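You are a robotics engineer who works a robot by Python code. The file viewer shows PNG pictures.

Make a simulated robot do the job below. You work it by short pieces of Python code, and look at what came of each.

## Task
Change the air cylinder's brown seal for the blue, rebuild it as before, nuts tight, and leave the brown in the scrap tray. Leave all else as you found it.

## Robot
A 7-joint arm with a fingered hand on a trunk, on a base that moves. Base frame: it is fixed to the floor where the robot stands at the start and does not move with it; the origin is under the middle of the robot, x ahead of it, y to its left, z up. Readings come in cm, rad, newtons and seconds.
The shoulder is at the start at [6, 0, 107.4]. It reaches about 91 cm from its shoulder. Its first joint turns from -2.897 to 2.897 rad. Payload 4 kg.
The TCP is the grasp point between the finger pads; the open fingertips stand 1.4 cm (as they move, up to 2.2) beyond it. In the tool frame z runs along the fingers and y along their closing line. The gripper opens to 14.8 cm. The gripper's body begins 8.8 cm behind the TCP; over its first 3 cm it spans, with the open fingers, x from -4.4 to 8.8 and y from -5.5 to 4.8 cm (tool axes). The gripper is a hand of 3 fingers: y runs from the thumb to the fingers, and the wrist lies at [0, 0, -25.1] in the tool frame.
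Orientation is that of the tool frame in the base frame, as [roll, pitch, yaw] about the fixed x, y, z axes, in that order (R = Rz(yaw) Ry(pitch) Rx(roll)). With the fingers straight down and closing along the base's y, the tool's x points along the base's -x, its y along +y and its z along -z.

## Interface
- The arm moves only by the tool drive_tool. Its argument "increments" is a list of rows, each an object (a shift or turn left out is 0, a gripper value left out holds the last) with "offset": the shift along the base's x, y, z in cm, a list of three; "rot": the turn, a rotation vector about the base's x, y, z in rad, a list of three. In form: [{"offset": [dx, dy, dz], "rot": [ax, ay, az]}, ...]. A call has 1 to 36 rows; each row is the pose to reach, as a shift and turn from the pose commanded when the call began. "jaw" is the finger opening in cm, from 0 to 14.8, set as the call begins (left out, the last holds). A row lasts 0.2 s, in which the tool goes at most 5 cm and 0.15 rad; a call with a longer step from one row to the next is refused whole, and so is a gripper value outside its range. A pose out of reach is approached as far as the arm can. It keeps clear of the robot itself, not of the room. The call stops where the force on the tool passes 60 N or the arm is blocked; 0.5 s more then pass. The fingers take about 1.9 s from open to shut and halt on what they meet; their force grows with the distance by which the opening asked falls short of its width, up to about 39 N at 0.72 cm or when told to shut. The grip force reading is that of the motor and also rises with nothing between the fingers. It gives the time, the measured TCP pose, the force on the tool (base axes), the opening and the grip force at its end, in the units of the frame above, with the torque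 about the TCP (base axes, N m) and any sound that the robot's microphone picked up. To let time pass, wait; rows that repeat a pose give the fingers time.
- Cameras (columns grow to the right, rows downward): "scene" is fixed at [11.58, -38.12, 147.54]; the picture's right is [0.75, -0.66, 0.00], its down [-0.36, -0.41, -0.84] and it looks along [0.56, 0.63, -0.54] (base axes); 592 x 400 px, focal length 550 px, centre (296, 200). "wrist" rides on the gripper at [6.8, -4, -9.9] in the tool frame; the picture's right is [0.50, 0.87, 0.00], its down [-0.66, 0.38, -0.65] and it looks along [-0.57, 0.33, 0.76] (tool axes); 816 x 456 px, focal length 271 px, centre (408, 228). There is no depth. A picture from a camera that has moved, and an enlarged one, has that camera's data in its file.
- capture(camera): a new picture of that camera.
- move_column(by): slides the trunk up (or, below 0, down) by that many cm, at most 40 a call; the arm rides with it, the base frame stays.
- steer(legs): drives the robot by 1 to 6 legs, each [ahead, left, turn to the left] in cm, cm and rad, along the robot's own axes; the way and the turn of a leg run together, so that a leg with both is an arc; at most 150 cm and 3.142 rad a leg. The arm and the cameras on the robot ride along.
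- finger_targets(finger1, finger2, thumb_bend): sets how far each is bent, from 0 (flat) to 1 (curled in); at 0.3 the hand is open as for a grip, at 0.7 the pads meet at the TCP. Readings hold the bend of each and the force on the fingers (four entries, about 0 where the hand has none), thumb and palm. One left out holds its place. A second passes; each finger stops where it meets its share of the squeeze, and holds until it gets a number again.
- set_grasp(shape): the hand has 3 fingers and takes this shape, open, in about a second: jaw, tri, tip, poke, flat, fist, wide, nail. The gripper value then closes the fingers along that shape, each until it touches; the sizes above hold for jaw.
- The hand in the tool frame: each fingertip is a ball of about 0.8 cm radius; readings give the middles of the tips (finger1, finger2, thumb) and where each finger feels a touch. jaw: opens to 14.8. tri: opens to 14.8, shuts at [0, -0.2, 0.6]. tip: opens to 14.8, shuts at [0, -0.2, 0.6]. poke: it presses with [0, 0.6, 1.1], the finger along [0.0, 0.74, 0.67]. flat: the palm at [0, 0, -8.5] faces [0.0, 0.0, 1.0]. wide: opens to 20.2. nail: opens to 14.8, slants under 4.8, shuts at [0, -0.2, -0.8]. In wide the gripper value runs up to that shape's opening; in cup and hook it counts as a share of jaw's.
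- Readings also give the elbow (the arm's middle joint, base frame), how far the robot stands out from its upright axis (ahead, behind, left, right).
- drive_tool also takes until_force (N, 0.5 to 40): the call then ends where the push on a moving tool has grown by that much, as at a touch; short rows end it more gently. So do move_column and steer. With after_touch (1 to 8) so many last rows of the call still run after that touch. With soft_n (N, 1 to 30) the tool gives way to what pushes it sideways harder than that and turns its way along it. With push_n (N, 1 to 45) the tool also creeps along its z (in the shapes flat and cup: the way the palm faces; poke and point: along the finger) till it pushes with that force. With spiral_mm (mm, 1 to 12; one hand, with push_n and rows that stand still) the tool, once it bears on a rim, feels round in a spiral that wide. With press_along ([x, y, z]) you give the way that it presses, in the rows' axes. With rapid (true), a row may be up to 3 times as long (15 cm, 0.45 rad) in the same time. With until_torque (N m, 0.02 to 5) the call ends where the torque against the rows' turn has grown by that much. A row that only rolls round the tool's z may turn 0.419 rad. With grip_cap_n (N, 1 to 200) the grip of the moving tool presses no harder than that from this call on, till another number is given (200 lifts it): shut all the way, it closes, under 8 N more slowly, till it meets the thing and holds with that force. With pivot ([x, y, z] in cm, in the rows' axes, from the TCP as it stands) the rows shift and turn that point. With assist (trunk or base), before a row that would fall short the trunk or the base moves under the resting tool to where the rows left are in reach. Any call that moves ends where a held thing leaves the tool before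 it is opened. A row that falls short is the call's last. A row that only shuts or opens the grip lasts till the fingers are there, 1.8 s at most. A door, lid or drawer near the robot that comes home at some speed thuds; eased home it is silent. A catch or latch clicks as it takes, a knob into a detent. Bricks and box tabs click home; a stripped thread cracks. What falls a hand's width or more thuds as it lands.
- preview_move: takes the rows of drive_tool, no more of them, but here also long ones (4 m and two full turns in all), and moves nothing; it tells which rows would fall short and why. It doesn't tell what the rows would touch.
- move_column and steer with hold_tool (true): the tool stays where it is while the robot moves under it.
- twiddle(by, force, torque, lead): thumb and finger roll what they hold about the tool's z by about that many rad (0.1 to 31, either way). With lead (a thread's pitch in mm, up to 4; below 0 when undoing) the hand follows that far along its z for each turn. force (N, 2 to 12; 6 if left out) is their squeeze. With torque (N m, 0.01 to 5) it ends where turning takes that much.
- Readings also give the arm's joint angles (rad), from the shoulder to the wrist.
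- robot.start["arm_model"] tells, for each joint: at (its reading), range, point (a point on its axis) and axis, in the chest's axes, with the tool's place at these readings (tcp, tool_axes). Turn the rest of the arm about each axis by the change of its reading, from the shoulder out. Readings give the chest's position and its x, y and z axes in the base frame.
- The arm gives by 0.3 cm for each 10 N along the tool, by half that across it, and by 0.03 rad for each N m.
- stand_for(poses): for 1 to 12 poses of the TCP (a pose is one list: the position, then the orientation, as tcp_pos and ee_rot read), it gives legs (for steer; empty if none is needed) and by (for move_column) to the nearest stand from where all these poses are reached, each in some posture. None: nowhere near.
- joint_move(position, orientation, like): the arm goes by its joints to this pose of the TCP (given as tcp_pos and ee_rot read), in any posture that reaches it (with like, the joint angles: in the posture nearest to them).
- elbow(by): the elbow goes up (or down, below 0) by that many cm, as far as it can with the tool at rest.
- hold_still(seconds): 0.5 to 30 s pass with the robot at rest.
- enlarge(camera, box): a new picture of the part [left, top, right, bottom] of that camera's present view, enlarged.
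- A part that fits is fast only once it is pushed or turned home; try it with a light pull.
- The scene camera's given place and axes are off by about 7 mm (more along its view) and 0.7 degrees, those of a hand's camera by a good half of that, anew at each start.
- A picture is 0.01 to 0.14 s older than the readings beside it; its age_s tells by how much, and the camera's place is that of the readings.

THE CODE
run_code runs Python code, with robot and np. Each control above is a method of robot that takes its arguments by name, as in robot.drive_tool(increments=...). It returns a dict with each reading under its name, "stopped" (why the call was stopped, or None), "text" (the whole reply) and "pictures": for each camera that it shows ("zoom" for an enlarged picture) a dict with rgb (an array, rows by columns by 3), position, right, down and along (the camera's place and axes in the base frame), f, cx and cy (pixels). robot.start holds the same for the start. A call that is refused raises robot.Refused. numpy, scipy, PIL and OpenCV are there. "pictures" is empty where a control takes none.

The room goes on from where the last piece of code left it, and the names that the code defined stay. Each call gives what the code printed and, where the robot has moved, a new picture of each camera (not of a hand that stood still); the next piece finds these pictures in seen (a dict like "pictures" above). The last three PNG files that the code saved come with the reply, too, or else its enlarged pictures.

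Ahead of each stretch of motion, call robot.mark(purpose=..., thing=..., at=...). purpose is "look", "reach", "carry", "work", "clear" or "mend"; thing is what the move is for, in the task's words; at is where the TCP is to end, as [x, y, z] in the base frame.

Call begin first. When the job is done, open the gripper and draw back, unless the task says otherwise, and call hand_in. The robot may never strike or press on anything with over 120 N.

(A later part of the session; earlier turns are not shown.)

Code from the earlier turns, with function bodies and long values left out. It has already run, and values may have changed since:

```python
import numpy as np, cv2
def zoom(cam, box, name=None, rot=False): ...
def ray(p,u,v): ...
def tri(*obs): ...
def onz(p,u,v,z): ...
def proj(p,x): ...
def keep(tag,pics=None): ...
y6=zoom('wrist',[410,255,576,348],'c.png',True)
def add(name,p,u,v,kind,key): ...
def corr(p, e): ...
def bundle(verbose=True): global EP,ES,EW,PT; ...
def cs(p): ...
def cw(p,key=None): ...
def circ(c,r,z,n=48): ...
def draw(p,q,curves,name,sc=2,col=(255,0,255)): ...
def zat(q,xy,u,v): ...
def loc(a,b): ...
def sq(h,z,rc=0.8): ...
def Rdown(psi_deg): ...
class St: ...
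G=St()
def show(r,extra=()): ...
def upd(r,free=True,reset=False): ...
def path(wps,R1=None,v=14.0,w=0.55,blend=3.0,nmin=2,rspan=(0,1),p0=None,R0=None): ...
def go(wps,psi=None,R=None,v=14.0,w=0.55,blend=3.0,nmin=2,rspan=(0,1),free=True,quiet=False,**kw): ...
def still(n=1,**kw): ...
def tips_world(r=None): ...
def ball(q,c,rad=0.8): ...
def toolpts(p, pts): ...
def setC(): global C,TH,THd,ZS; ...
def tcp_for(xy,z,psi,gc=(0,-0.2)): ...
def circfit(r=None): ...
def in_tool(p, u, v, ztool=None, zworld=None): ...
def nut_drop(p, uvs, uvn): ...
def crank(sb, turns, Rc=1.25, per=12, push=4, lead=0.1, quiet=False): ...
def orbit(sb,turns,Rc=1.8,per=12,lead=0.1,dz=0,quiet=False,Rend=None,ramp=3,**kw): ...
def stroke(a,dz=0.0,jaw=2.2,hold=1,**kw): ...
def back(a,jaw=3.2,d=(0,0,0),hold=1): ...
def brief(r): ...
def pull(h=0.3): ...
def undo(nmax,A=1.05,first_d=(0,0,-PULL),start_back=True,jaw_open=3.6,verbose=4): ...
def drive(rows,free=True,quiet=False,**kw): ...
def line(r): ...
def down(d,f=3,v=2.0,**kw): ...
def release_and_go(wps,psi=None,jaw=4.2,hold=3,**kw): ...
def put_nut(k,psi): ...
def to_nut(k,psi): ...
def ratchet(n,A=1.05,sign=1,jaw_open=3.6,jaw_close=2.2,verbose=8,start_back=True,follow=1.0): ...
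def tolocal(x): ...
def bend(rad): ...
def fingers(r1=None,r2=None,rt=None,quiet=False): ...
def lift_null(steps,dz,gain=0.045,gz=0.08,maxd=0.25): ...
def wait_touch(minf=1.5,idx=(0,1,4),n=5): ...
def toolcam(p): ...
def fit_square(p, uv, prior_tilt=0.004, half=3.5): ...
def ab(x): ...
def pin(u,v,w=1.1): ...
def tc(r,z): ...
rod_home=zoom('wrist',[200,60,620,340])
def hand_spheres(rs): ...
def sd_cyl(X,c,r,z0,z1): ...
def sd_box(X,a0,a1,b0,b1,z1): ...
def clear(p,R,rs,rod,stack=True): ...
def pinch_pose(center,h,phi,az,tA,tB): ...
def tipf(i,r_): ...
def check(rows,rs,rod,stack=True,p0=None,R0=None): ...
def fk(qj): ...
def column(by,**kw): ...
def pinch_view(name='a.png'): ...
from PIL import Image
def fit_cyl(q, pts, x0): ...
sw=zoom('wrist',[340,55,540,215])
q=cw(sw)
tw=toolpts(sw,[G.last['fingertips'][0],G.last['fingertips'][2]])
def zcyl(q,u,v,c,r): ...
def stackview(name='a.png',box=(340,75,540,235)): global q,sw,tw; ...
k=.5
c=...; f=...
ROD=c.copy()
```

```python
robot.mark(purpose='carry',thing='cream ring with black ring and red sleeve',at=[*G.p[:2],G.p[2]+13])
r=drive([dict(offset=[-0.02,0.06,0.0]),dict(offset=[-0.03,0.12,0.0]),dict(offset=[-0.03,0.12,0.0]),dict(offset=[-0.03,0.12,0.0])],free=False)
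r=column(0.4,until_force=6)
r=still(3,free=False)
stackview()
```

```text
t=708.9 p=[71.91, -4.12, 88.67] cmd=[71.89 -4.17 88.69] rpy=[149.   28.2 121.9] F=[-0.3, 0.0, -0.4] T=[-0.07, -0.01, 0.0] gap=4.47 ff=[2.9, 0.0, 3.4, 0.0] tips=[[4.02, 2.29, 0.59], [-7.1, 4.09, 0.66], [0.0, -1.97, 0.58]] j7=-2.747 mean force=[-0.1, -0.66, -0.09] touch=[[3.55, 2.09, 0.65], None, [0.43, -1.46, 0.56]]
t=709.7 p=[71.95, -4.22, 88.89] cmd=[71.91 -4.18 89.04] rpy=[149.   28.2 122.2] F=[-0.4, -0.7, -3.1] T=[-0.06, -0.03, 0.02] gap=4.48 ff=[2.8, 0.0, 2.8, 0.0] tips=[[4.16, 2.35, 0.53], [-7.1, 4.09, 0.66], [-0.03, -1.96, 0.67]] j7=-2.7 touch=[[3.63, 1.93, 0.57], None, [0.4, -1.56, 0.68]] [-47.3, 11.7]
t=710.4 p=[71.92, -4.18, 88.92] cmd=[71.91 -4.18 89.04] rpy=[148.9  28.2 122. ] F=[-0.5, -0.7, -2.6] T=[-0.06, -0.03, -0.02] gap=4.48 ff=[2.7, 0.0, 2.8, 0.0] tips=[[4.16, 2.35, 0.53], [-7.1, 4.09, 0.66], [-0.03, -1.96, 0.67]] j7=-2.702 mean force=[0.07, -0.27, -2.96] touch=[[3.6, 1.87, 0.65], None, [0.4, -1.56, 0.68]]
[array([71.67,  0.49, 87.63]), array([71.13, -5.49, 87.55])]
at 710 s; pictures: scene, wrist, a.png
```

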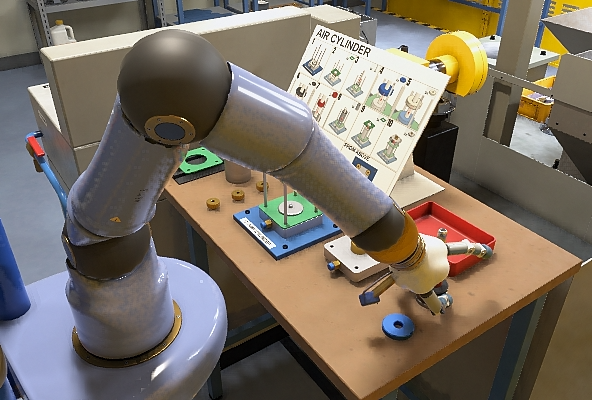

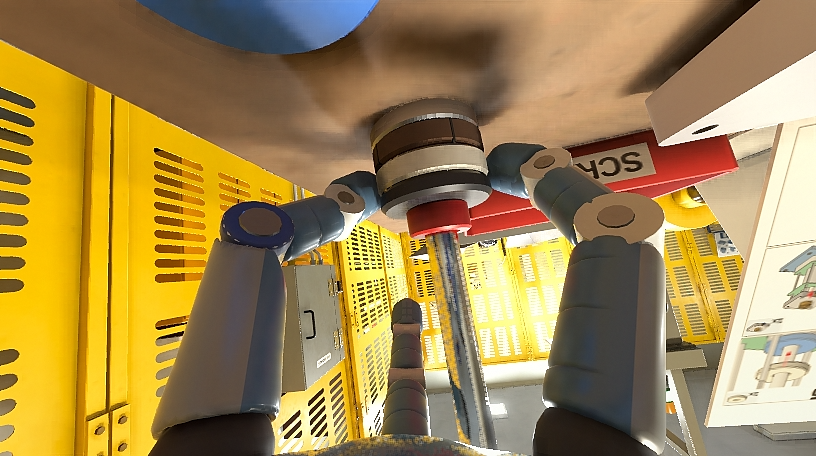

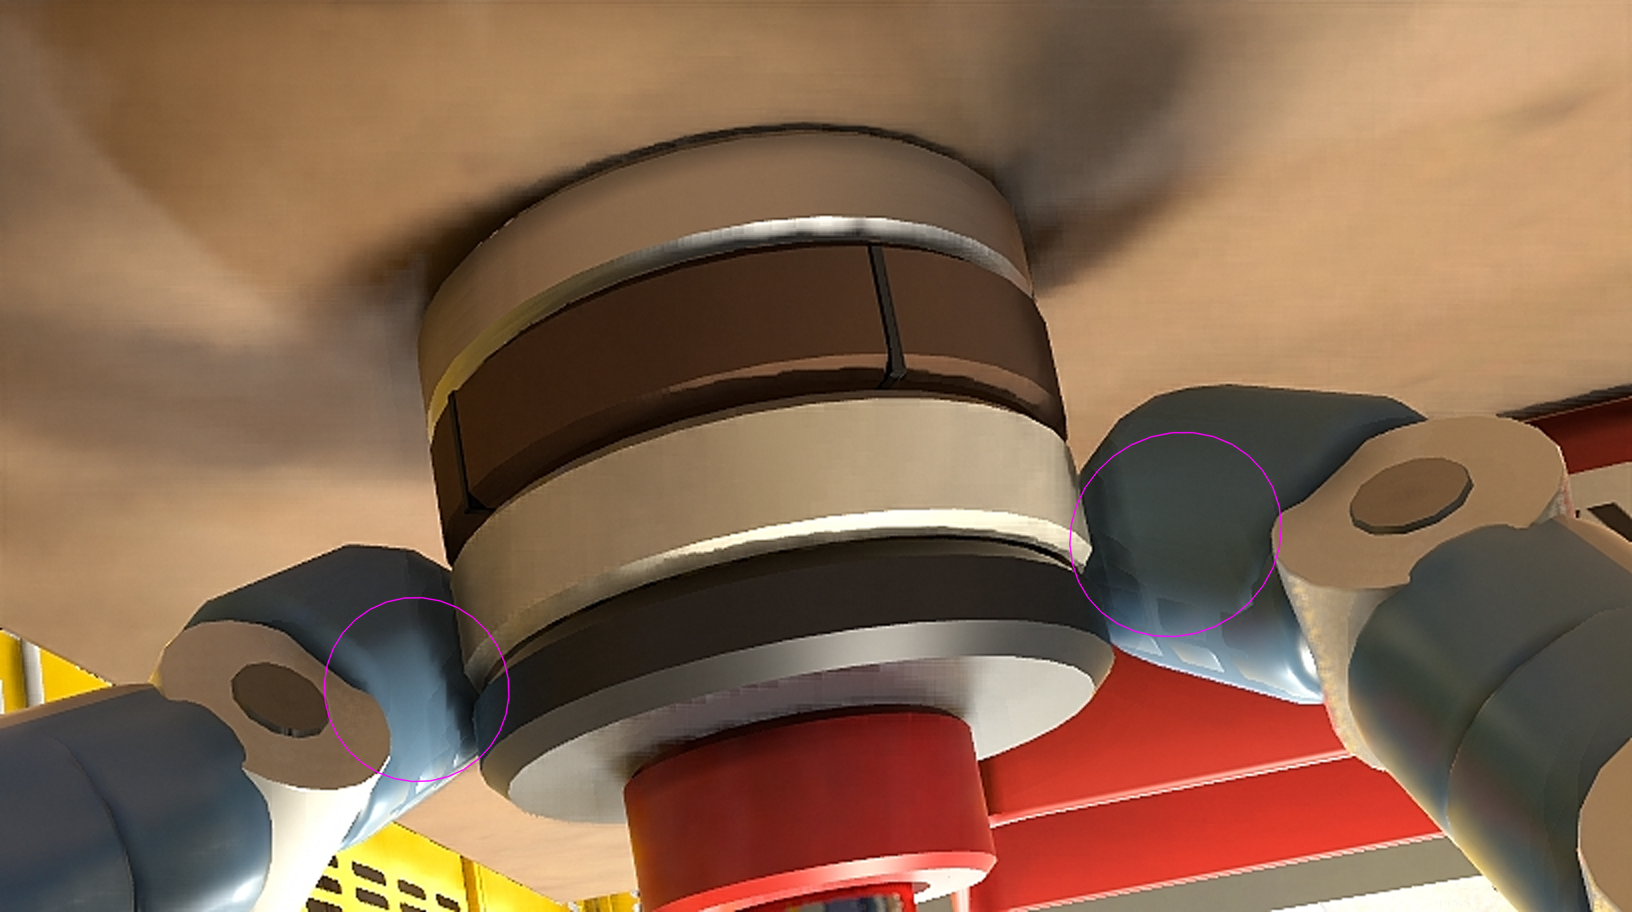

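```python
k=.5
c,f=fit_cyl(q,[(419*k,345*k,2.45),(1024*k,230*k,2.45),(437*k,490*k,2.45),(1058*k,385*k,2.45),(456*k,610*k,2.45),(1083*k,500*k,2.45),(630*k,850*k,1.3),(985*k,800*k,1.3)],ROD);print(c,f)
ROD=c.copy()
Rn=G.R
for L in (3.6,3.8):
    s=L/6.34;rA,rB=5.1*s,2.0*s
    tA,tB=tipf(0,rA),tipf(2,rB)
    p=np.r_[ROD,89.75]-Rn.apply((tA+tB)/2)
    print(L,rA,rB,p,p+Rn.apply(tA),p+Rn.apply(tB),clear(p,Rn,(rA,8.17,rB),ROD))
print(G.p)
```

```text
[71.38 -2.55] [-0.04 -0.   -0.01  0.   -0.02  0.    0.09  0.03]
3.6 2.89589905362776 1.135646687697161 [71.48 -3.55 90.73] [71.56 -0.76 89.74] [71.19 -4.34 89.76] {'rod': (0.3, 'f0l2'), 'table': (3.69, 'f0l2'), 'cap': (5.35, 'f0l1'), 'boss': (7.62, 'f0l1'), 'tray': (6.51, 'f0l2'), 'blue': (4.61, 'f2l1'), 'cyl': (20.32, 'f0l0'), 'stack': (-0.3, 'f0l2')}
3.8 3.0567823343848577 1.198738170347003 [71.5  -3.61 90.75] [71.57 -0.66 89.74] [71.18 -4.44 89.76] {'rod': (0.4, 'f2l2'), 'table': (3.69, 'f0l2'), 'cap': (5.31, 'f0l1'), 'boss': (7.6, 'f0l1'), 'tray': (6.51, 'f0l2'), 'blue': (4.65, 'f2l1'), 'cyl': (20.29, 'f0l0'), 'stack': (-0.2, 'f2l2')}
[71.91 -4.18 89.04]
at 710 s; pictures: none, as the robot has not moved
```

```python
robot.mark(purpose='reach',thing='red sleeve',at=[71.5,-3.63,90.75])
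r=fingers(r1=5.4,rt=2.4)
r=column(90.78-G.p[2],until_force=4)
r=fingers(r1=4.5,rt=1.2)
r=go([[71.5,-3.72,G.p[2]]],v=2)
stackview(box=(330,65,530,235))
```

```text
t=711.3 p=[71.81, -4.07, 89.06] cmd=[71.91 -4.18 89.04] rpy=[148.9  28.2 122. ] F=[0.0, 0.9, 0.3] T=[0.03, -0.02, 0.02] gap=5.59 ff=[0.0, 0.1, 0.1, 0.0] tips=[[4.67, 2.84, 0.62], [-7.1, 4.09, 0.66], [0.03, -2.46, 0.64]] j7=-2.7 mean force=[0.12, 0.02, -0.95] 0.1 [0.45, 0.3, 0.6]
t=713.0 p=[71.77, -4.17, 90.76] cmd=[71.88 -4.18 90.78] rpy=[148.9  28.2 122. ] F=[0.1, 0.2, -0.2] T=[0.02, -0.03, 0.03] gap=5.57 ff=[0.2, 0.0, 0.0, 0.0] tips=[[4.67, 2.84, 0.62], [-7.1, 4.09, 0.66], [0.03, -2.46, 0.64]] j7=-2.672 [-49.1, 9.9]
t=713.9 p=[71.77, -4.17, 90.77] cmd=[71.88 -4.18 90.78] rpy=[148.9  28.2 122. ] F=[-0.4, 0.6, -0.2] T=[-0.03, 0.03, -0.01] gap=4.09 ff=[0.0, 0.0, 0.0, 0.0] tips=[[4.16, 2.32, 0.59], [-7.1, 4.09, 0.66], [-0.01, -1.37, 0.53]] j7=-2.672 mean force=[0.19, -0.05, 0.04] 0.1 [0.49, 0.3, 0.67]
t=714.8 p=[71.58, -3.64, 90.71] cmd=[71.51 -3.71 90.77] rpy=[148.9  28.2 122. ] F=[0.7, -0.6, 0.2] T=[-0.01, 0.02, -0.01] gap=4.04 ff=[0.0, 0.1, 0.3, 0.0] tips=[[4.16, 2.32, 0.59], [-7.1, 4.09, 0.66], [-0.01, -1.37, 0.53]] j7=-2.669 touch=[None, None, [0.47, -0.95, 0.64]]
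[array([71.38,  0.95, 89.33]), array([71.09, -4.6 , 89.66])]
at 715 s; pictures: scene, wrist, a.png
```

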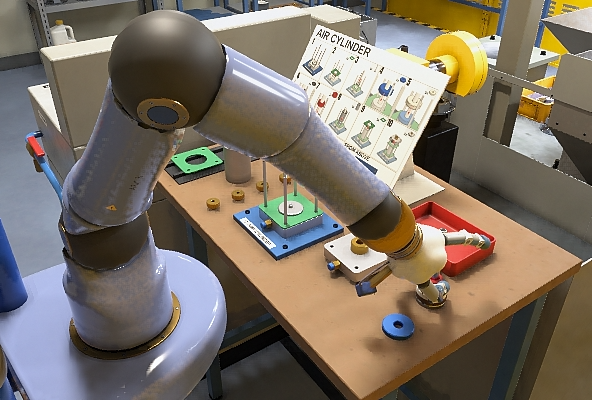

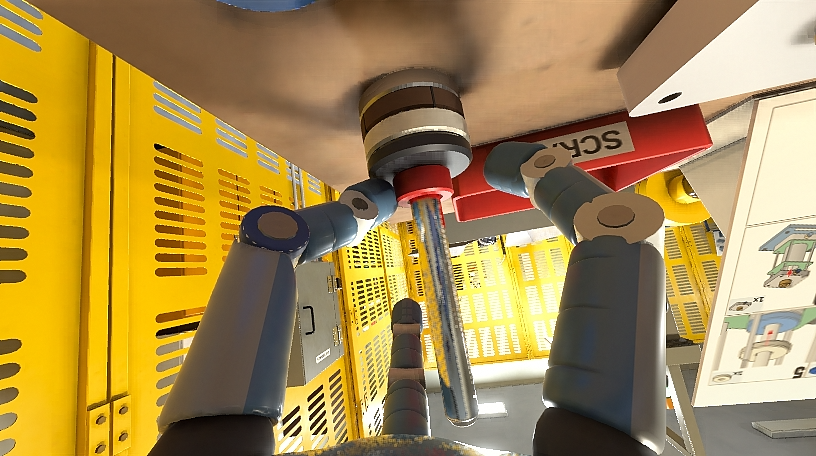

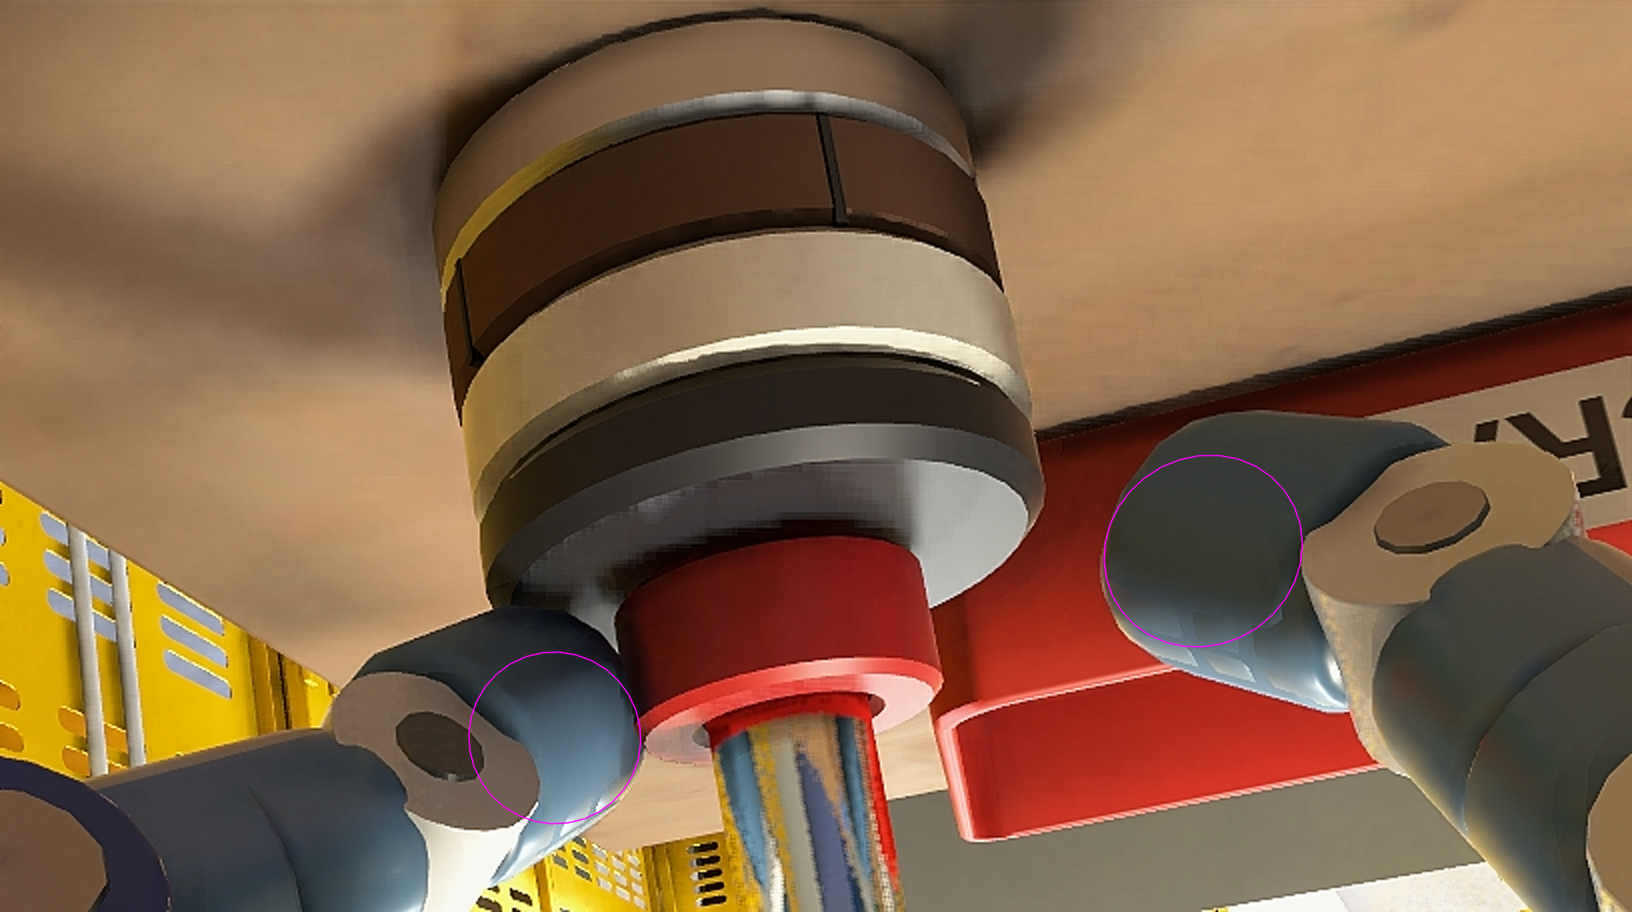

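```python
k=.5
c,f=fit_cyl(q,[(434*k,230*k,2.45),(967*k,125*k,2.45),(448*k,350*k,2.45),(990*k,240*k,2.45),(470*k,470*k,2.45),(1018*k,350*k,2.45),(622*k,660*k,1.3),(932*k,620*k,1.3)],ROD);print(c,f)
ROD=c.copy()
for r1_ in (3.3,3.0): print(r1_,toolpts(sw,[tipf(0,r1_)])[0]-[*c,0])
print(tw[1]-[*c,0])
r=fingers(r1=2.85)
print(wait_touch(1.5,(0,4)))
r=still(2,free=False)
stackview(box=(330,65,530,235))
```

```text
[71.46 -2.57] [-0.02 -0.01  0.01 -0.02 -0.03  0.02  0.06  0.03]
3.3 [ 0.13  2.1  89.63]
3.0 [ 0.16  1.81 89.68]
[-0.38 -2.03 89.66]
t=716.0 p=[71.57, -3.66, 90.7] cmd=[71.51 -3.71 90.77] rpy=[148.9  28.2 122. ] F=[0.7, -0.2, 0.1] T=[-0.01, 0.02, -0.03] gap=2.65 ff=[0.1, 0.0, 0.2, 0.0] tips=[[2.81, 1.64, 0.53], [-7.1, 4.09, 0.66], [-0.01, -1.37, 0.53]] j7=-2.669 mean force=[0.09, -0.41, -0.08] 0.3 [0.57, 0.3, 0.67]
t=716.9 p=[71.57, -3.6, 90.7] cmd=[71.51 -3.71 90.77] rpy=[148.9  28.1 122. ] F=[0.4, 2.5, 0.4] T=[0.02, 0.01, 0.01] gap=2.39 ff=[2.5, 0.0, 1.4, 0.0] tips=[[2.58, 1.45, 0.63], [-7.1, 4.09, 0.66], [-0.01, -1.37, 0.53]] j7=-2.669 mean force=[0.11, 0.79, 0.12] touch=[[2.06, 1.15, 0.61], None, [0.52, -0.88, 0.65]]
t=717.4 p=[71.58, -3.65, 90.68] cmd=[71.51 -3.71 90.77] rpy=[148.9  28.2 122. ] F=[-0.4, 0.1, 0.1] T=[-0.01, 0.01, -0.03] gap=2.4 ff=[1.9, 0.1, 1.5, 0.1] tips=[[2.58, 1.45, 0.63], [-7.1, 4.09, 0.66], [-0.02, -1.32, 0.56]] j7=-2.669 mean force=[-0.06, 0.77, -0.26] touch=[[2.26, 1.18, 0.59], None, [0.46, -0.88, 0.54]]
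t=717.9 p=[71.58, -3.65, 90.68] cmd=[71.51 -3.71 90.77] rpy=[148.9  28.2 122. ] F=[-0.2, -0.6, -0.2] T=[0.0, 0.0, 0.0] gap=2.4 ff=[1.9, 0.0, 1.5, 0.0] tips=[[2.58, 1.45, 0.63], [-7.1, 4.09, 0.66], [-0.02, -1.32, 0.56]] j7=-2.669 mean force=[-0.08, 0.87, 0.09] touch=[[2.08, 1.14, 0.58], None, [0.49, -0.9, 0.61]]
t=718.4 p=[71.58, -3.65, 90.68] cmd=[71.51 -3.71 90.77] rpy=[148.9  28.2 122. ] F=[-0.2, 1.1, -0.5] T=[0.02, 0.0, 0.01] gap=2.4 ff=[1.9, 0.0, 1.5, 0.1] tips=[[2.58, 1.45, 0.63], [-7.1, 4.09, 0.66], [-0.02, -1.32, 0.56]] j7=-2.669 mean force=[-0.04, 0.64, 0.08] touch=[[2.21, 1.06, 0.58], None, [0.45, -0.91, 0.68]]
t=718.9 p=[71.58, -3.65, 90.68] cmd=[71.51 -3.71 90.77] rpy=[148.9  28.2 122. ] F=[0.1, 0.2, 1.1] T=[0.01, -0.01, 0.0] gap=2.4 ff=[1.8, 0.0, 1.6, 0.0] tips=[[2.58, 1.45, 0.63], [-7.1, 4.09, 0.66], [-0.02, -1.32, 0.56]] j7=-2.669 mean force=[0.01, 0.3, 0.43] touch=[[2.2, 1.02, 0.64], None, [0.54, -0.9, 0.61]]
False
t=719.4 p=[71.58, -3.65, 90.68] cmd=[71.51 -3.71 90.77] rpy=[148.9  28.2 122. ] F=[1.1, -0.3, 0.0] T=[-0.01, -0.03, -0.01] gap=2.4 ff=[2.0, 0.0, 1.7, 0.0] tips=[[2.58, 1.45, 0.63], [-7.1, 4.09, 0.66], [-0.02, -1.32, 0.56]] j7=-2.669 mean force=[0.22, 0.33, -0.09] touch=[[2.19, 1.1, 0.62], None, [0.54, -0.84, 0.6]]
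[array([71.63, -0.81, 89.63]), array([71.14, -4.58, 89.64])]
at 719 s; pictures: scene, wrist, a.png
```

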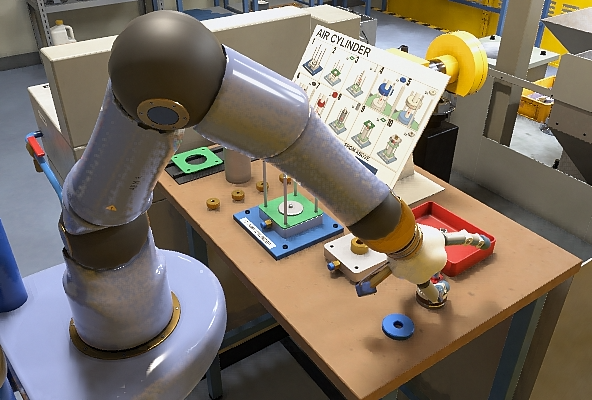

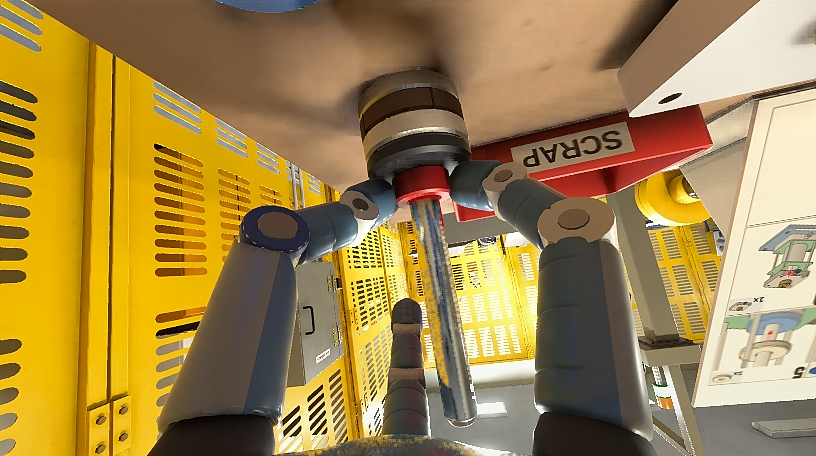

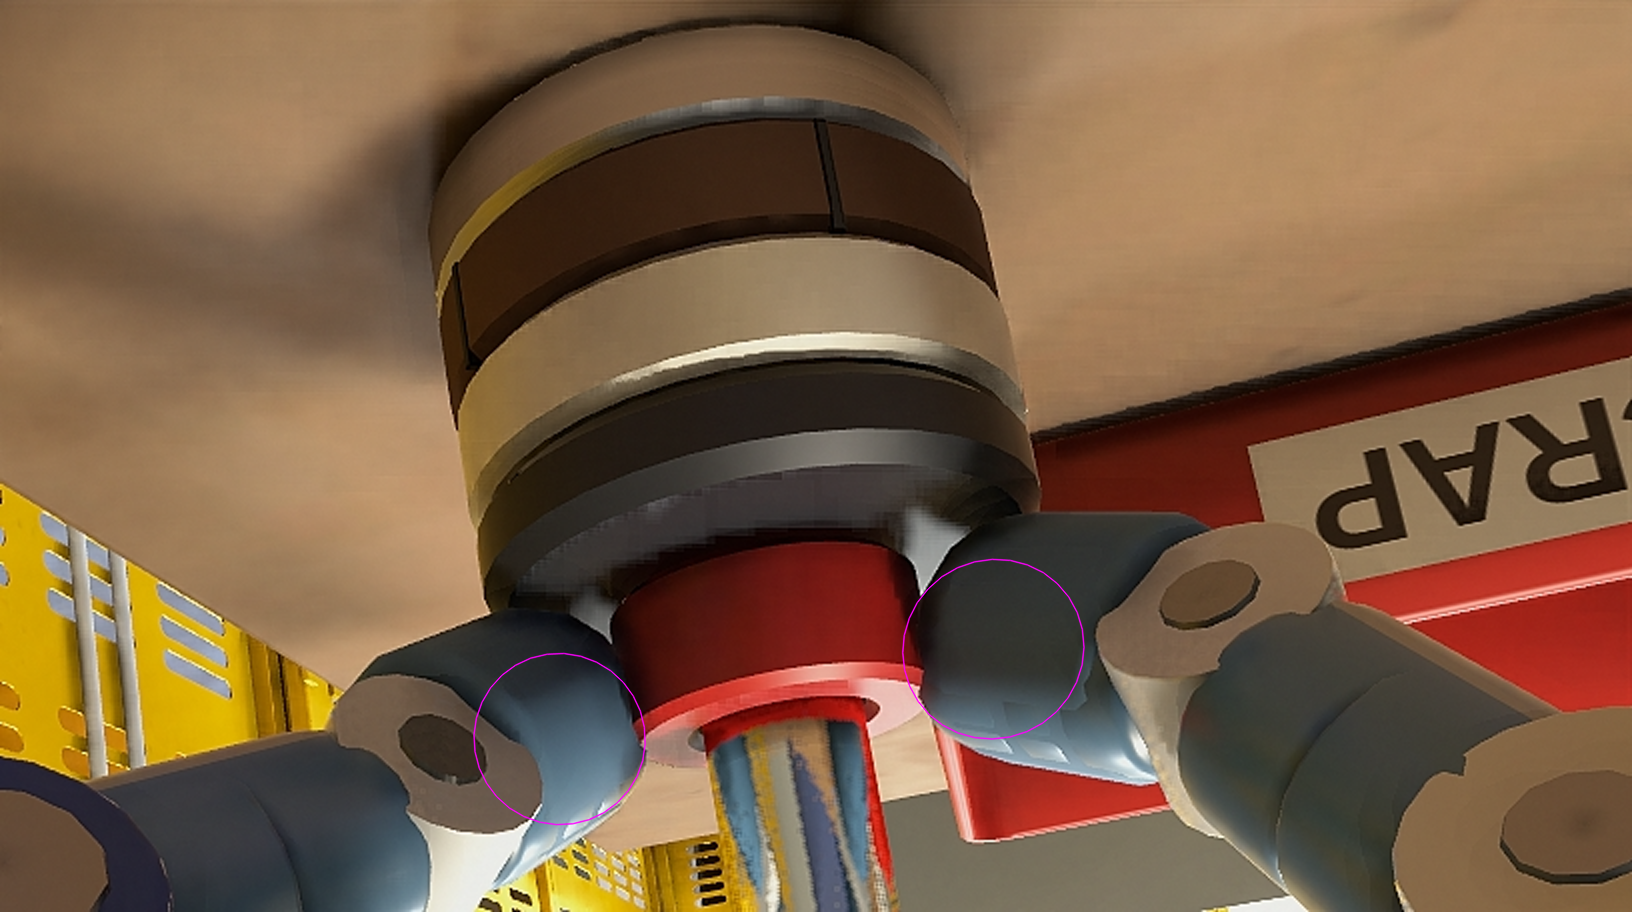

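```python
robot.mark(purpose='carry',thing='red sleeve',at=[*G.p[:2],G.p[2]+11])
r=column(0.4,until_force=6)
r=still(3,free=False)
stackview(box=(330,65,530,235))
```

```text
t=720.4 p=[71.58, -3.63, 91.14] cmd=[71.52 -3.69 91.16] rpy=[148.9  28.2 122. ] F=[-0.8, -0.4, -0.1] T=[0.0, 0.02, 0.0] gap=2.44 ff=[0.2, 0.0, 0.2, 0.1] tips=[[2.67, 1.58, 0.6], [-7.1, 4.09, 0.66], [-0.04, -1.44, 0.61]] j7=-2.58 [-49.5, 9.5]
t=721.1 p=[71.6, -3.62, 91.13] cmd=[71.52 -3.69 91.16] rpy=[148.9  28.2 122. ] F=[0.5, 0.4, -0.1] T=[0.03, 0.0, 0.02] gap=2.44 ff=[0.3, 0.1, 0.2, 0.0] tips=[[2.68, 1.57, 0.63], [-7.1, 4.09, 0.66], [-0.04, -1.44, 0.61]] j7=-2.58 mean force=[0.1, 0.24, -0.07]
[array([71.76, -0.73, 89.96]), array([71.22, -4.75, 89.9 ])]
at 721 s; pictures: scene, wrist, a.png
```

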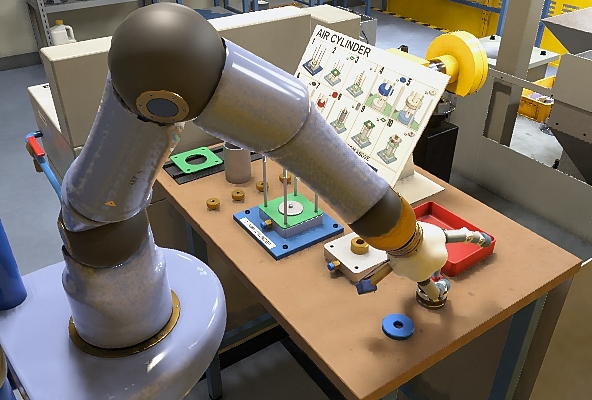

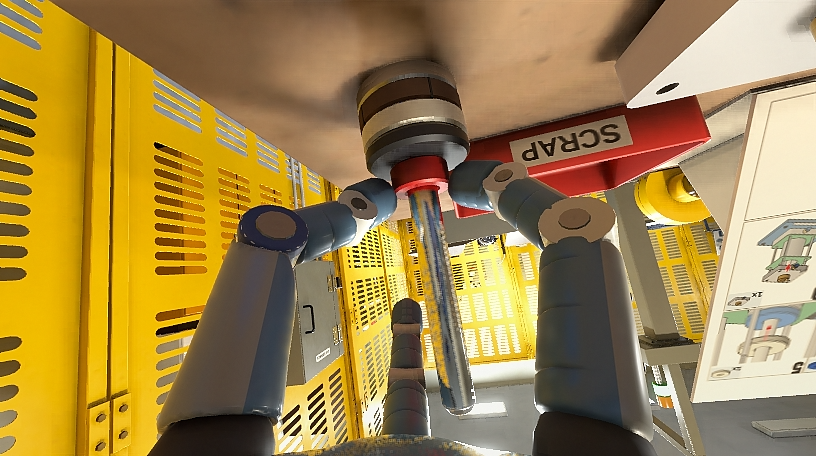

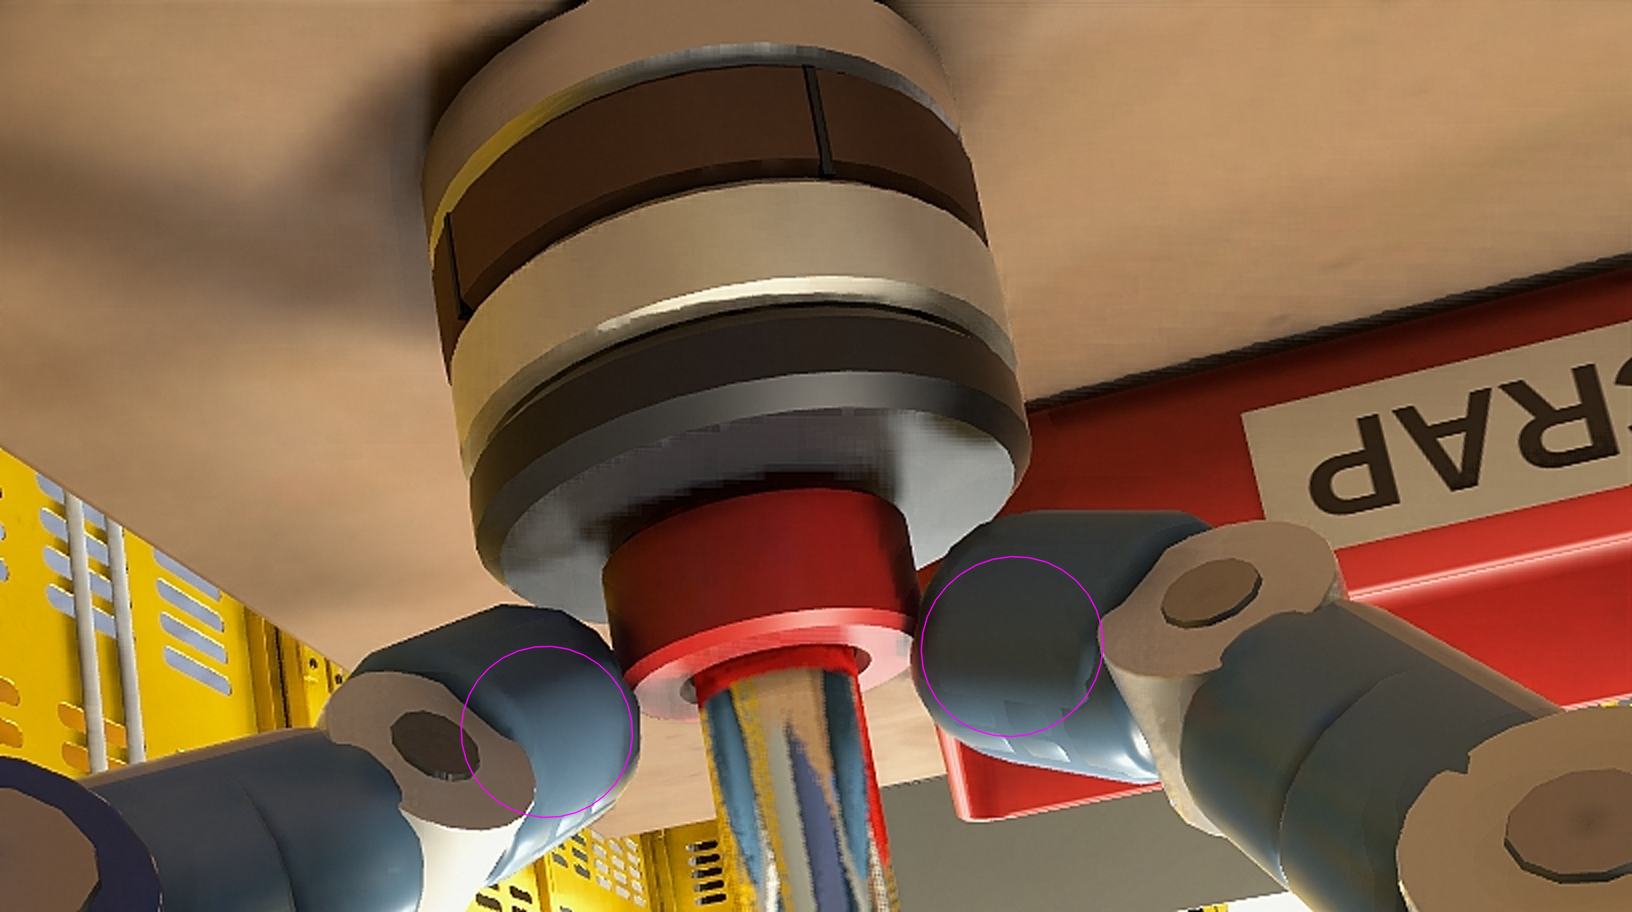

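```python
ims=[]
for n in ['z1','z2','z3','z4','z5','z6','z7','z8','z9','y1','y2','y3','y4','y5','y6','x1','x2','x3','x4','x5','u1','u2','u3','u4','v1','v2','v3','v4','v5','v6','v7']:
    im=Image.fromarray(globals()[n]['rgb']).resize((296,200));a=np.array(im);cv2.putText(a,n,(5,20),0,0.7,(255,0,255),2);ims.append(a)
while len(ims)%6: ims.append(np.zeros_like(ims[0]))
Image.fromarray(np.vstack([np.hstack(ims[i:i+6]) for i in range(0,len(ims),6)])).save('a.png')
```

```text
at 721 s; pictures: a.png
```

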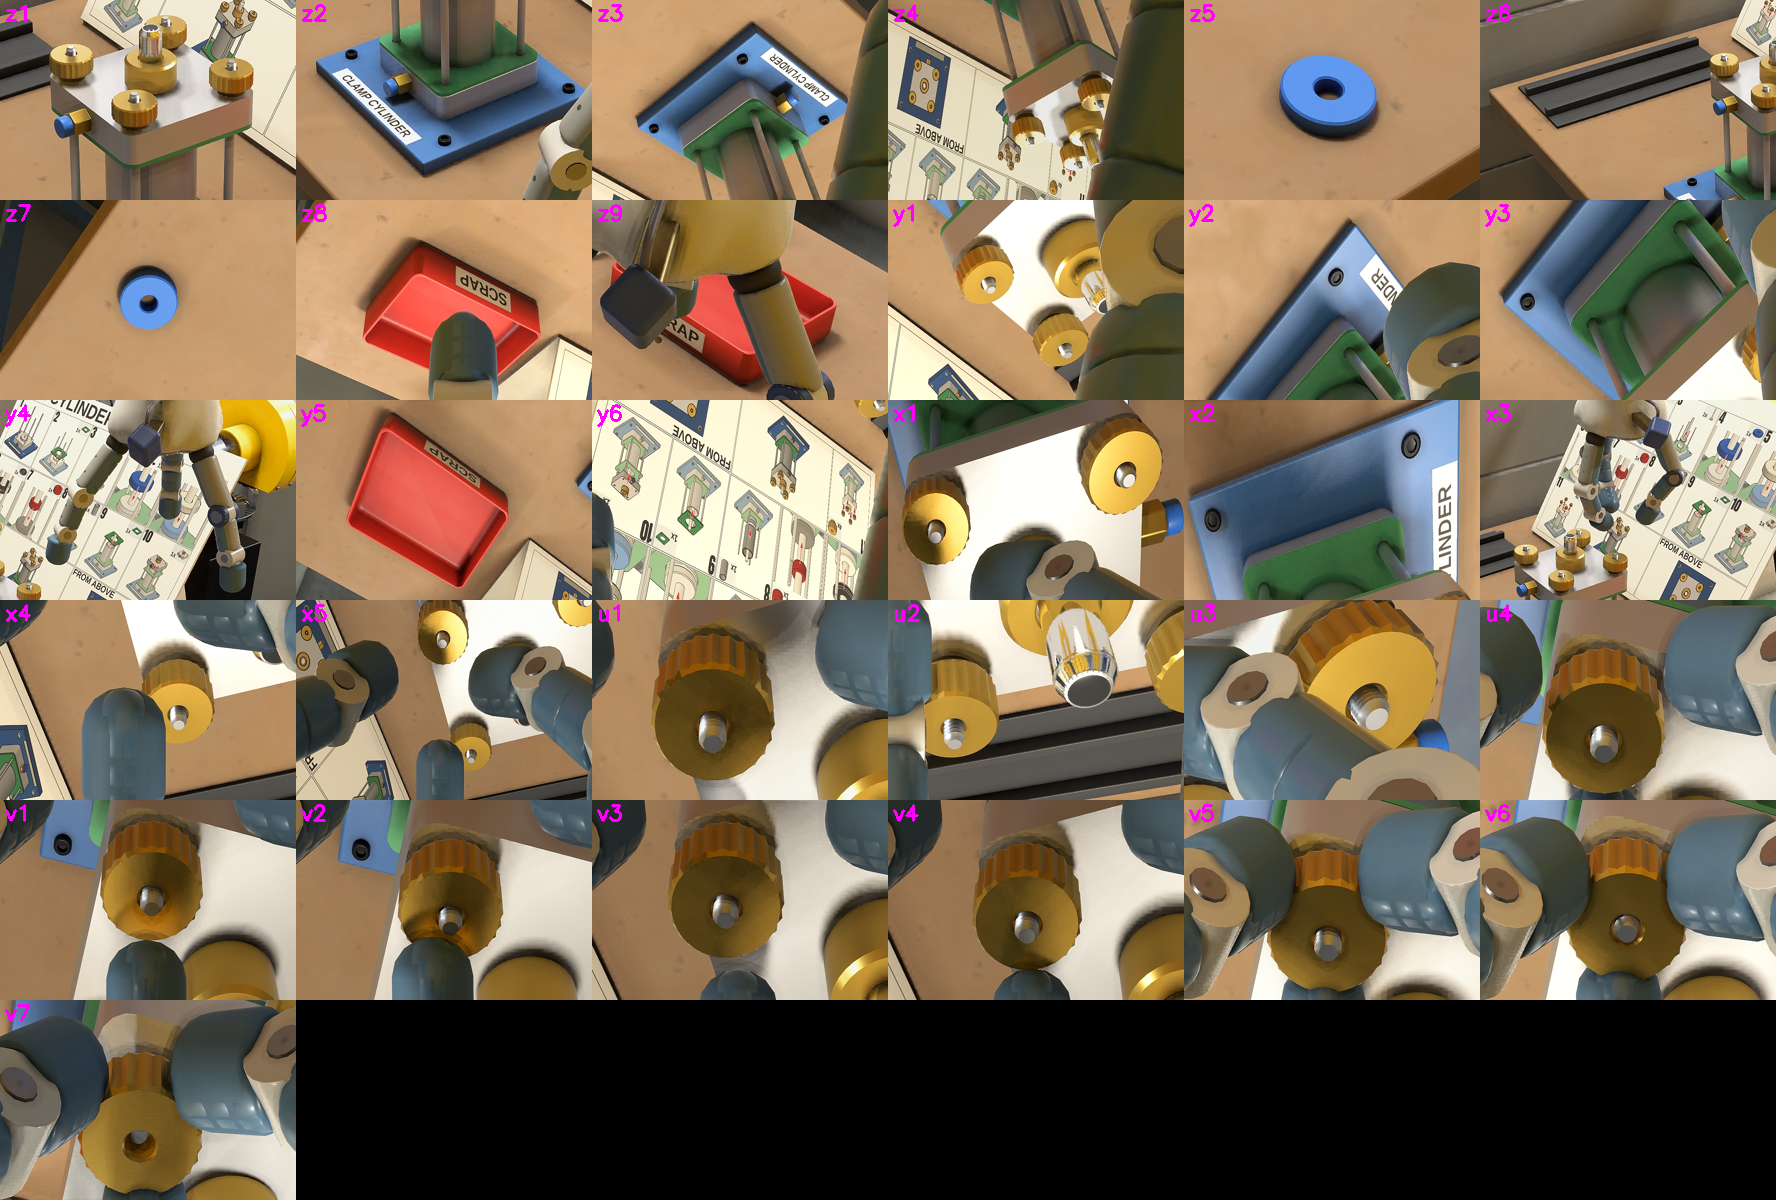

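```python
Image.fromarray(np.ascontiguousarray(y6['rgb'][::-1,::-1])).resize((1632,912),Image.LANCZOS).save('a.png')
sh=zoom('scene',[275,75,360,135]); Image.fromarray(sh['rgb']).resize((1184,800),Image.LANCZOS).save('b.png')
Image.fromarray(rod_home['rgb']).resize((1632,912),Image.LANCZOS).save('c.png')
```

```text
at 721 s; pictures: a.png, b.png, c.png
```

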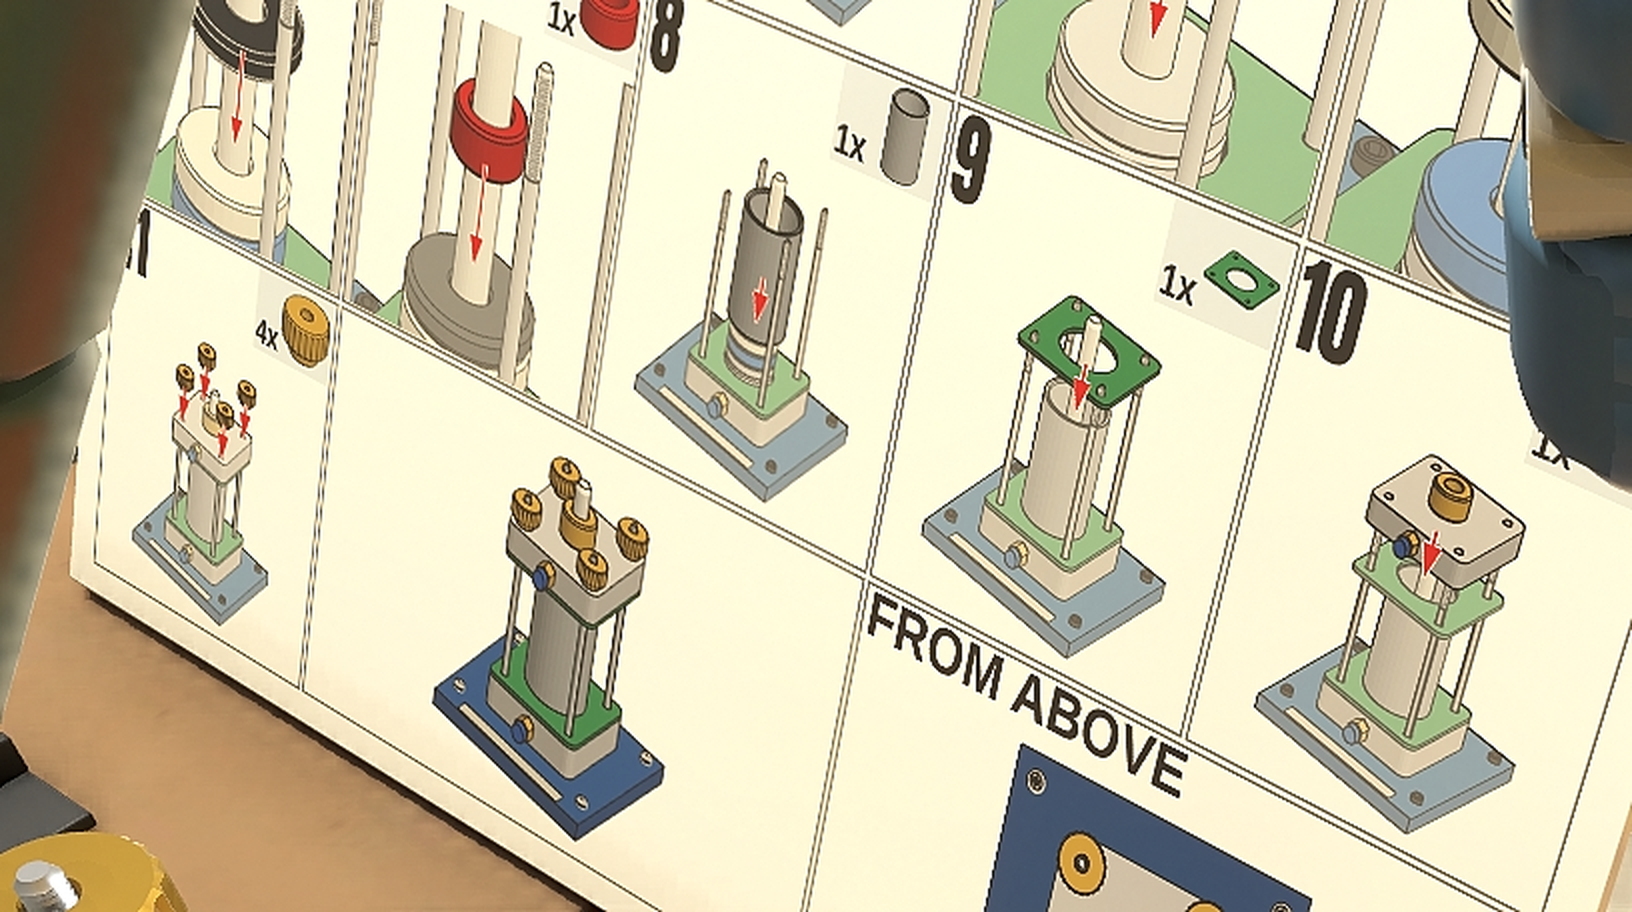

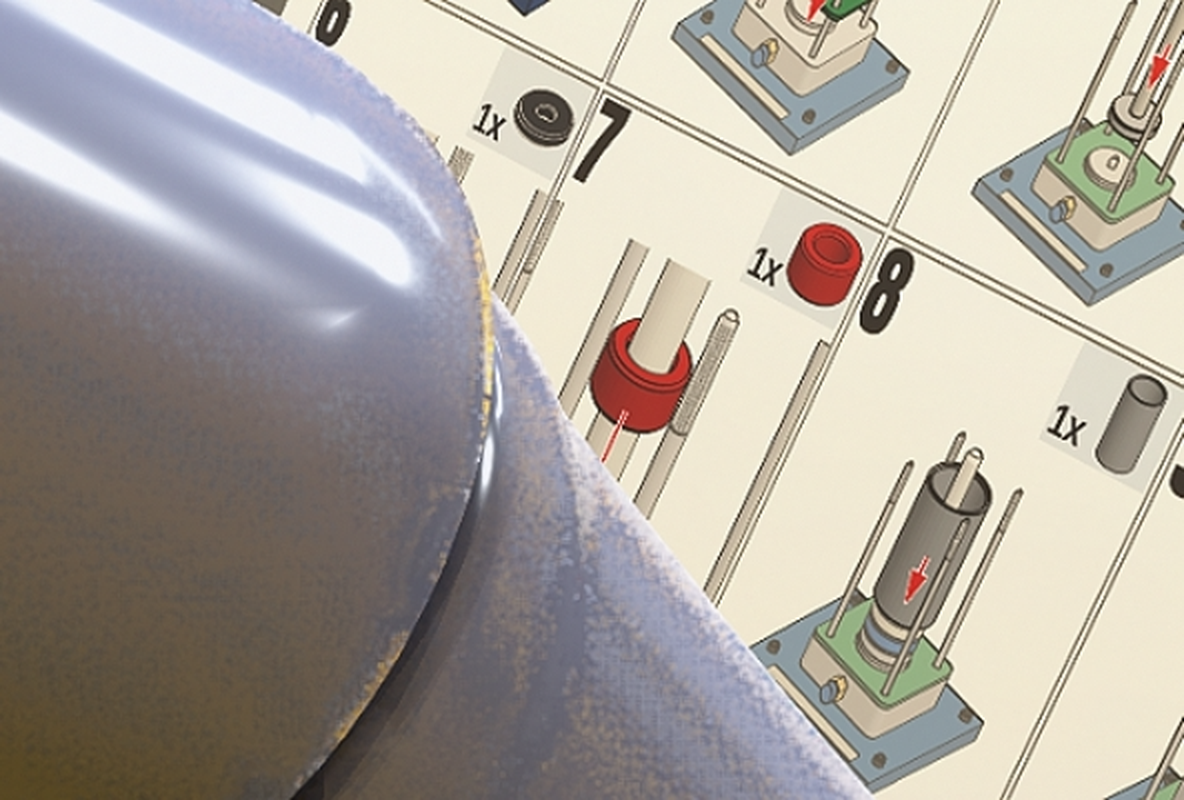

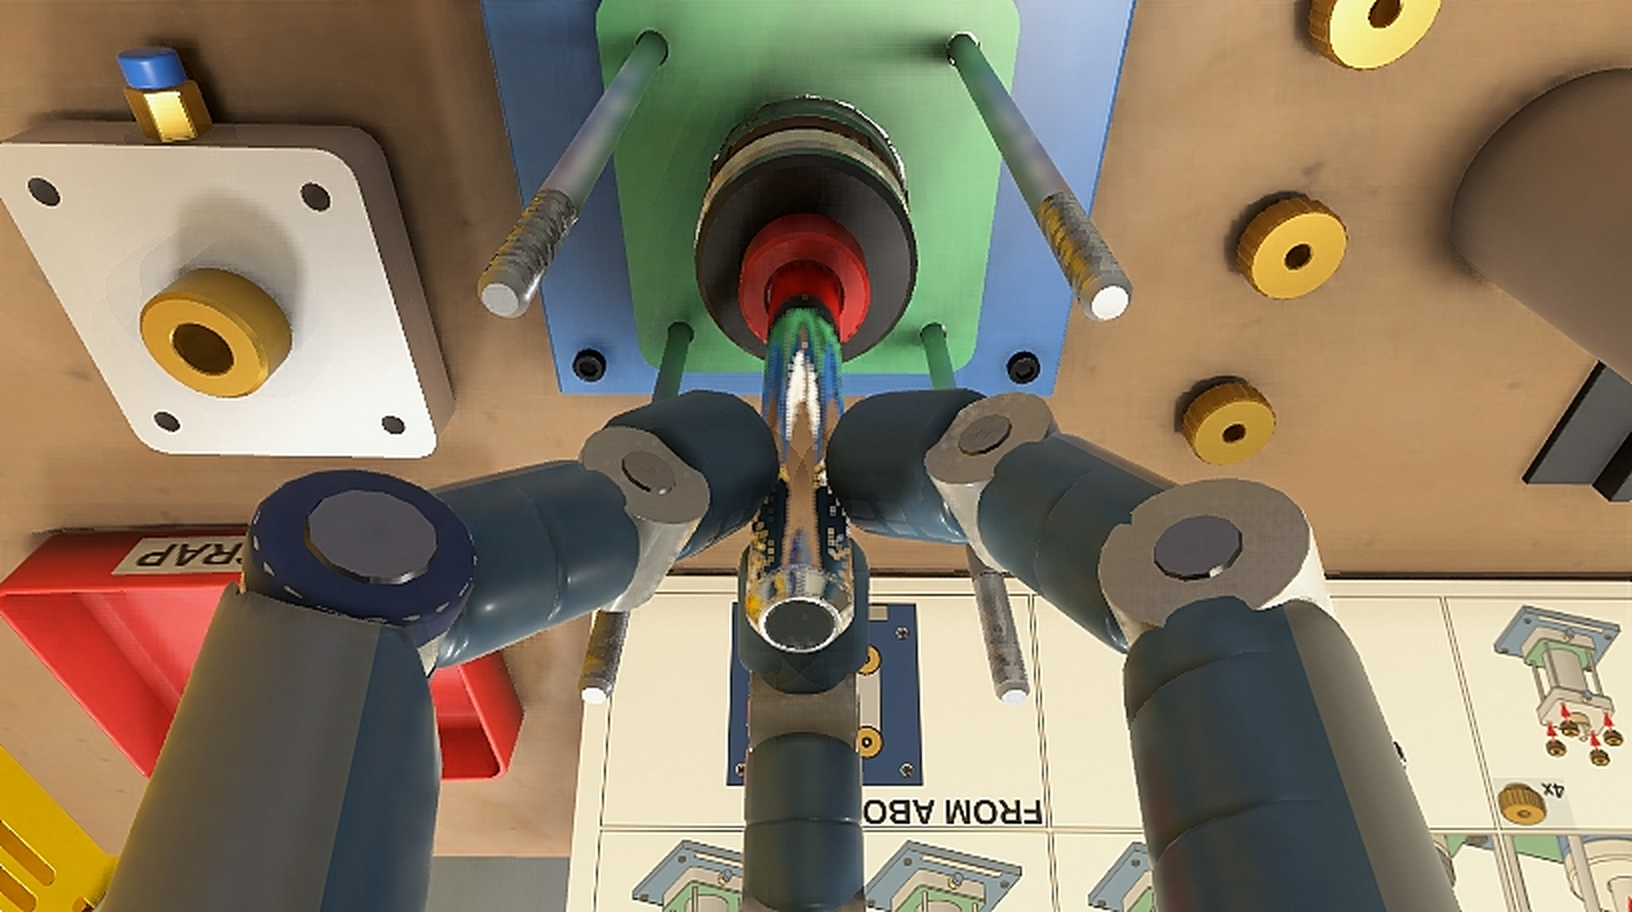

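```python
robot.mark(purpose='mend',thing='red sleeve',at=[*G.p[:2],G.p[2]-0.5])
r=fingers(r1=3.4)
r=column(-0.52,until_force=2.5)
r=still(2,free=False,grip_cap_n=22)
r=fingers(r1=2.0)
r=still(3,free=False)
stackview(box=(330,65,530,235))
```

```text
t=722.0 p=[71.6, -3.62, 91.13] cmd=[71.52 -3.69 91.16] rpy=[148.9  28.2 122. ] F=[0.5, -0.2, 0.4] T=[0.02, -0.04, 0.01] gap=2.93 ff=[0.0, 0.0, 0.1, 0.1] tips=[[3.08, 1.81, 0.6], [-7.1, 4.09, 0.66], [-0.04, -1.44, 0.61]] j7=-2.58 mean force=[0.0, -0.02, 0.16] 0.2 [0.55, 0.3, 0.66]
t=723.1 p=[71.59, -3.72, 90.7] cmd=[71.54 -3.7  90.65] rpy=[148.9  28.2 122. ] F=[0.1, -1.1, 1.3] T=[-0.01, -0.02, -0.03] gap=2.88 ff=[0.0, 0.0, 1.4, 0.0] tips=[[3.08, 1.81, 0.6], [-7.1, 4.09, 0.66], [-0.06, -1.25, 0.65]] j7=-2.628 touch=[None, None, [0.43, -1.0, 0.76]] [-48.9, 10.1]
t=724.0 p=[71.59, -3.72, 90.69] cmd=[71.54 -3.7  90.65] rpy=[148.9  28.2 122. ] F=[-0.2, -1.1, 1.4] T=[0.04, 0.01, 0.01] gap=2.75 ff=[0.7, 0.0, 2.1, 0.0] tips=[[3.08, 1.81, 0.6], [-7.1, 4.09, 0.66], [-0.07, -1.28, 0.71]] j7=-2.627 mean force=[0.08, -1.15, 0.28] touch=[[3.25, 1.4, 1.47], None, [0.51, -0.98, 0.81]]
t=725.3 p=[71.5, -3.75, 90.79] cmd=[71.54 -3.7  90.65] rpy=[149.   28.1 121.9] F=[-1.1, -1.3, 3.0] T=[0.01, 0.02, -0.02] gap=2.17 ff=[5.5, 0.1, 6.0, 0.1] tips=[[2.51, 1.6, 1.0], [-7.1, 4.09, 0.66], [0.07, -1.22, 0.78]] j7=-2.627 mean force=[-0.84, 0.07, 2.03] touch=[[2.02, 1.21, 1.19], None, [0.22, -0.68, 1.07]] 5.7 [0.58, 0.3, 0.7]
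t=726.1 p=[71.51, -3.62, 90.63] cmd=[71.54 -3.7  90.65] rpy=[148.9  28.1 122. ] F=[-0.6, -0.4, 1.5] T=[0.02, 0.02, 0.06] gap=2.17 ff=[5.9, 0.1, 4.1, 0.0] tips=[[2.35, 1.51, 1.02], [-7.1, 4.09, 0.66], [-0.03, -1.24, 0.69]] j7=-2.628 mean force=[-0.18, -1.32, 2.17] touch=[[2.17, 1.16, 1.29], None, [0.22, -0.7, 0.77]]
[array([72.05, -0.93, 89.45]), array([71.31, -4.51, 89.57])]
at 726 s; pictures: scene, wrist, a.png
```

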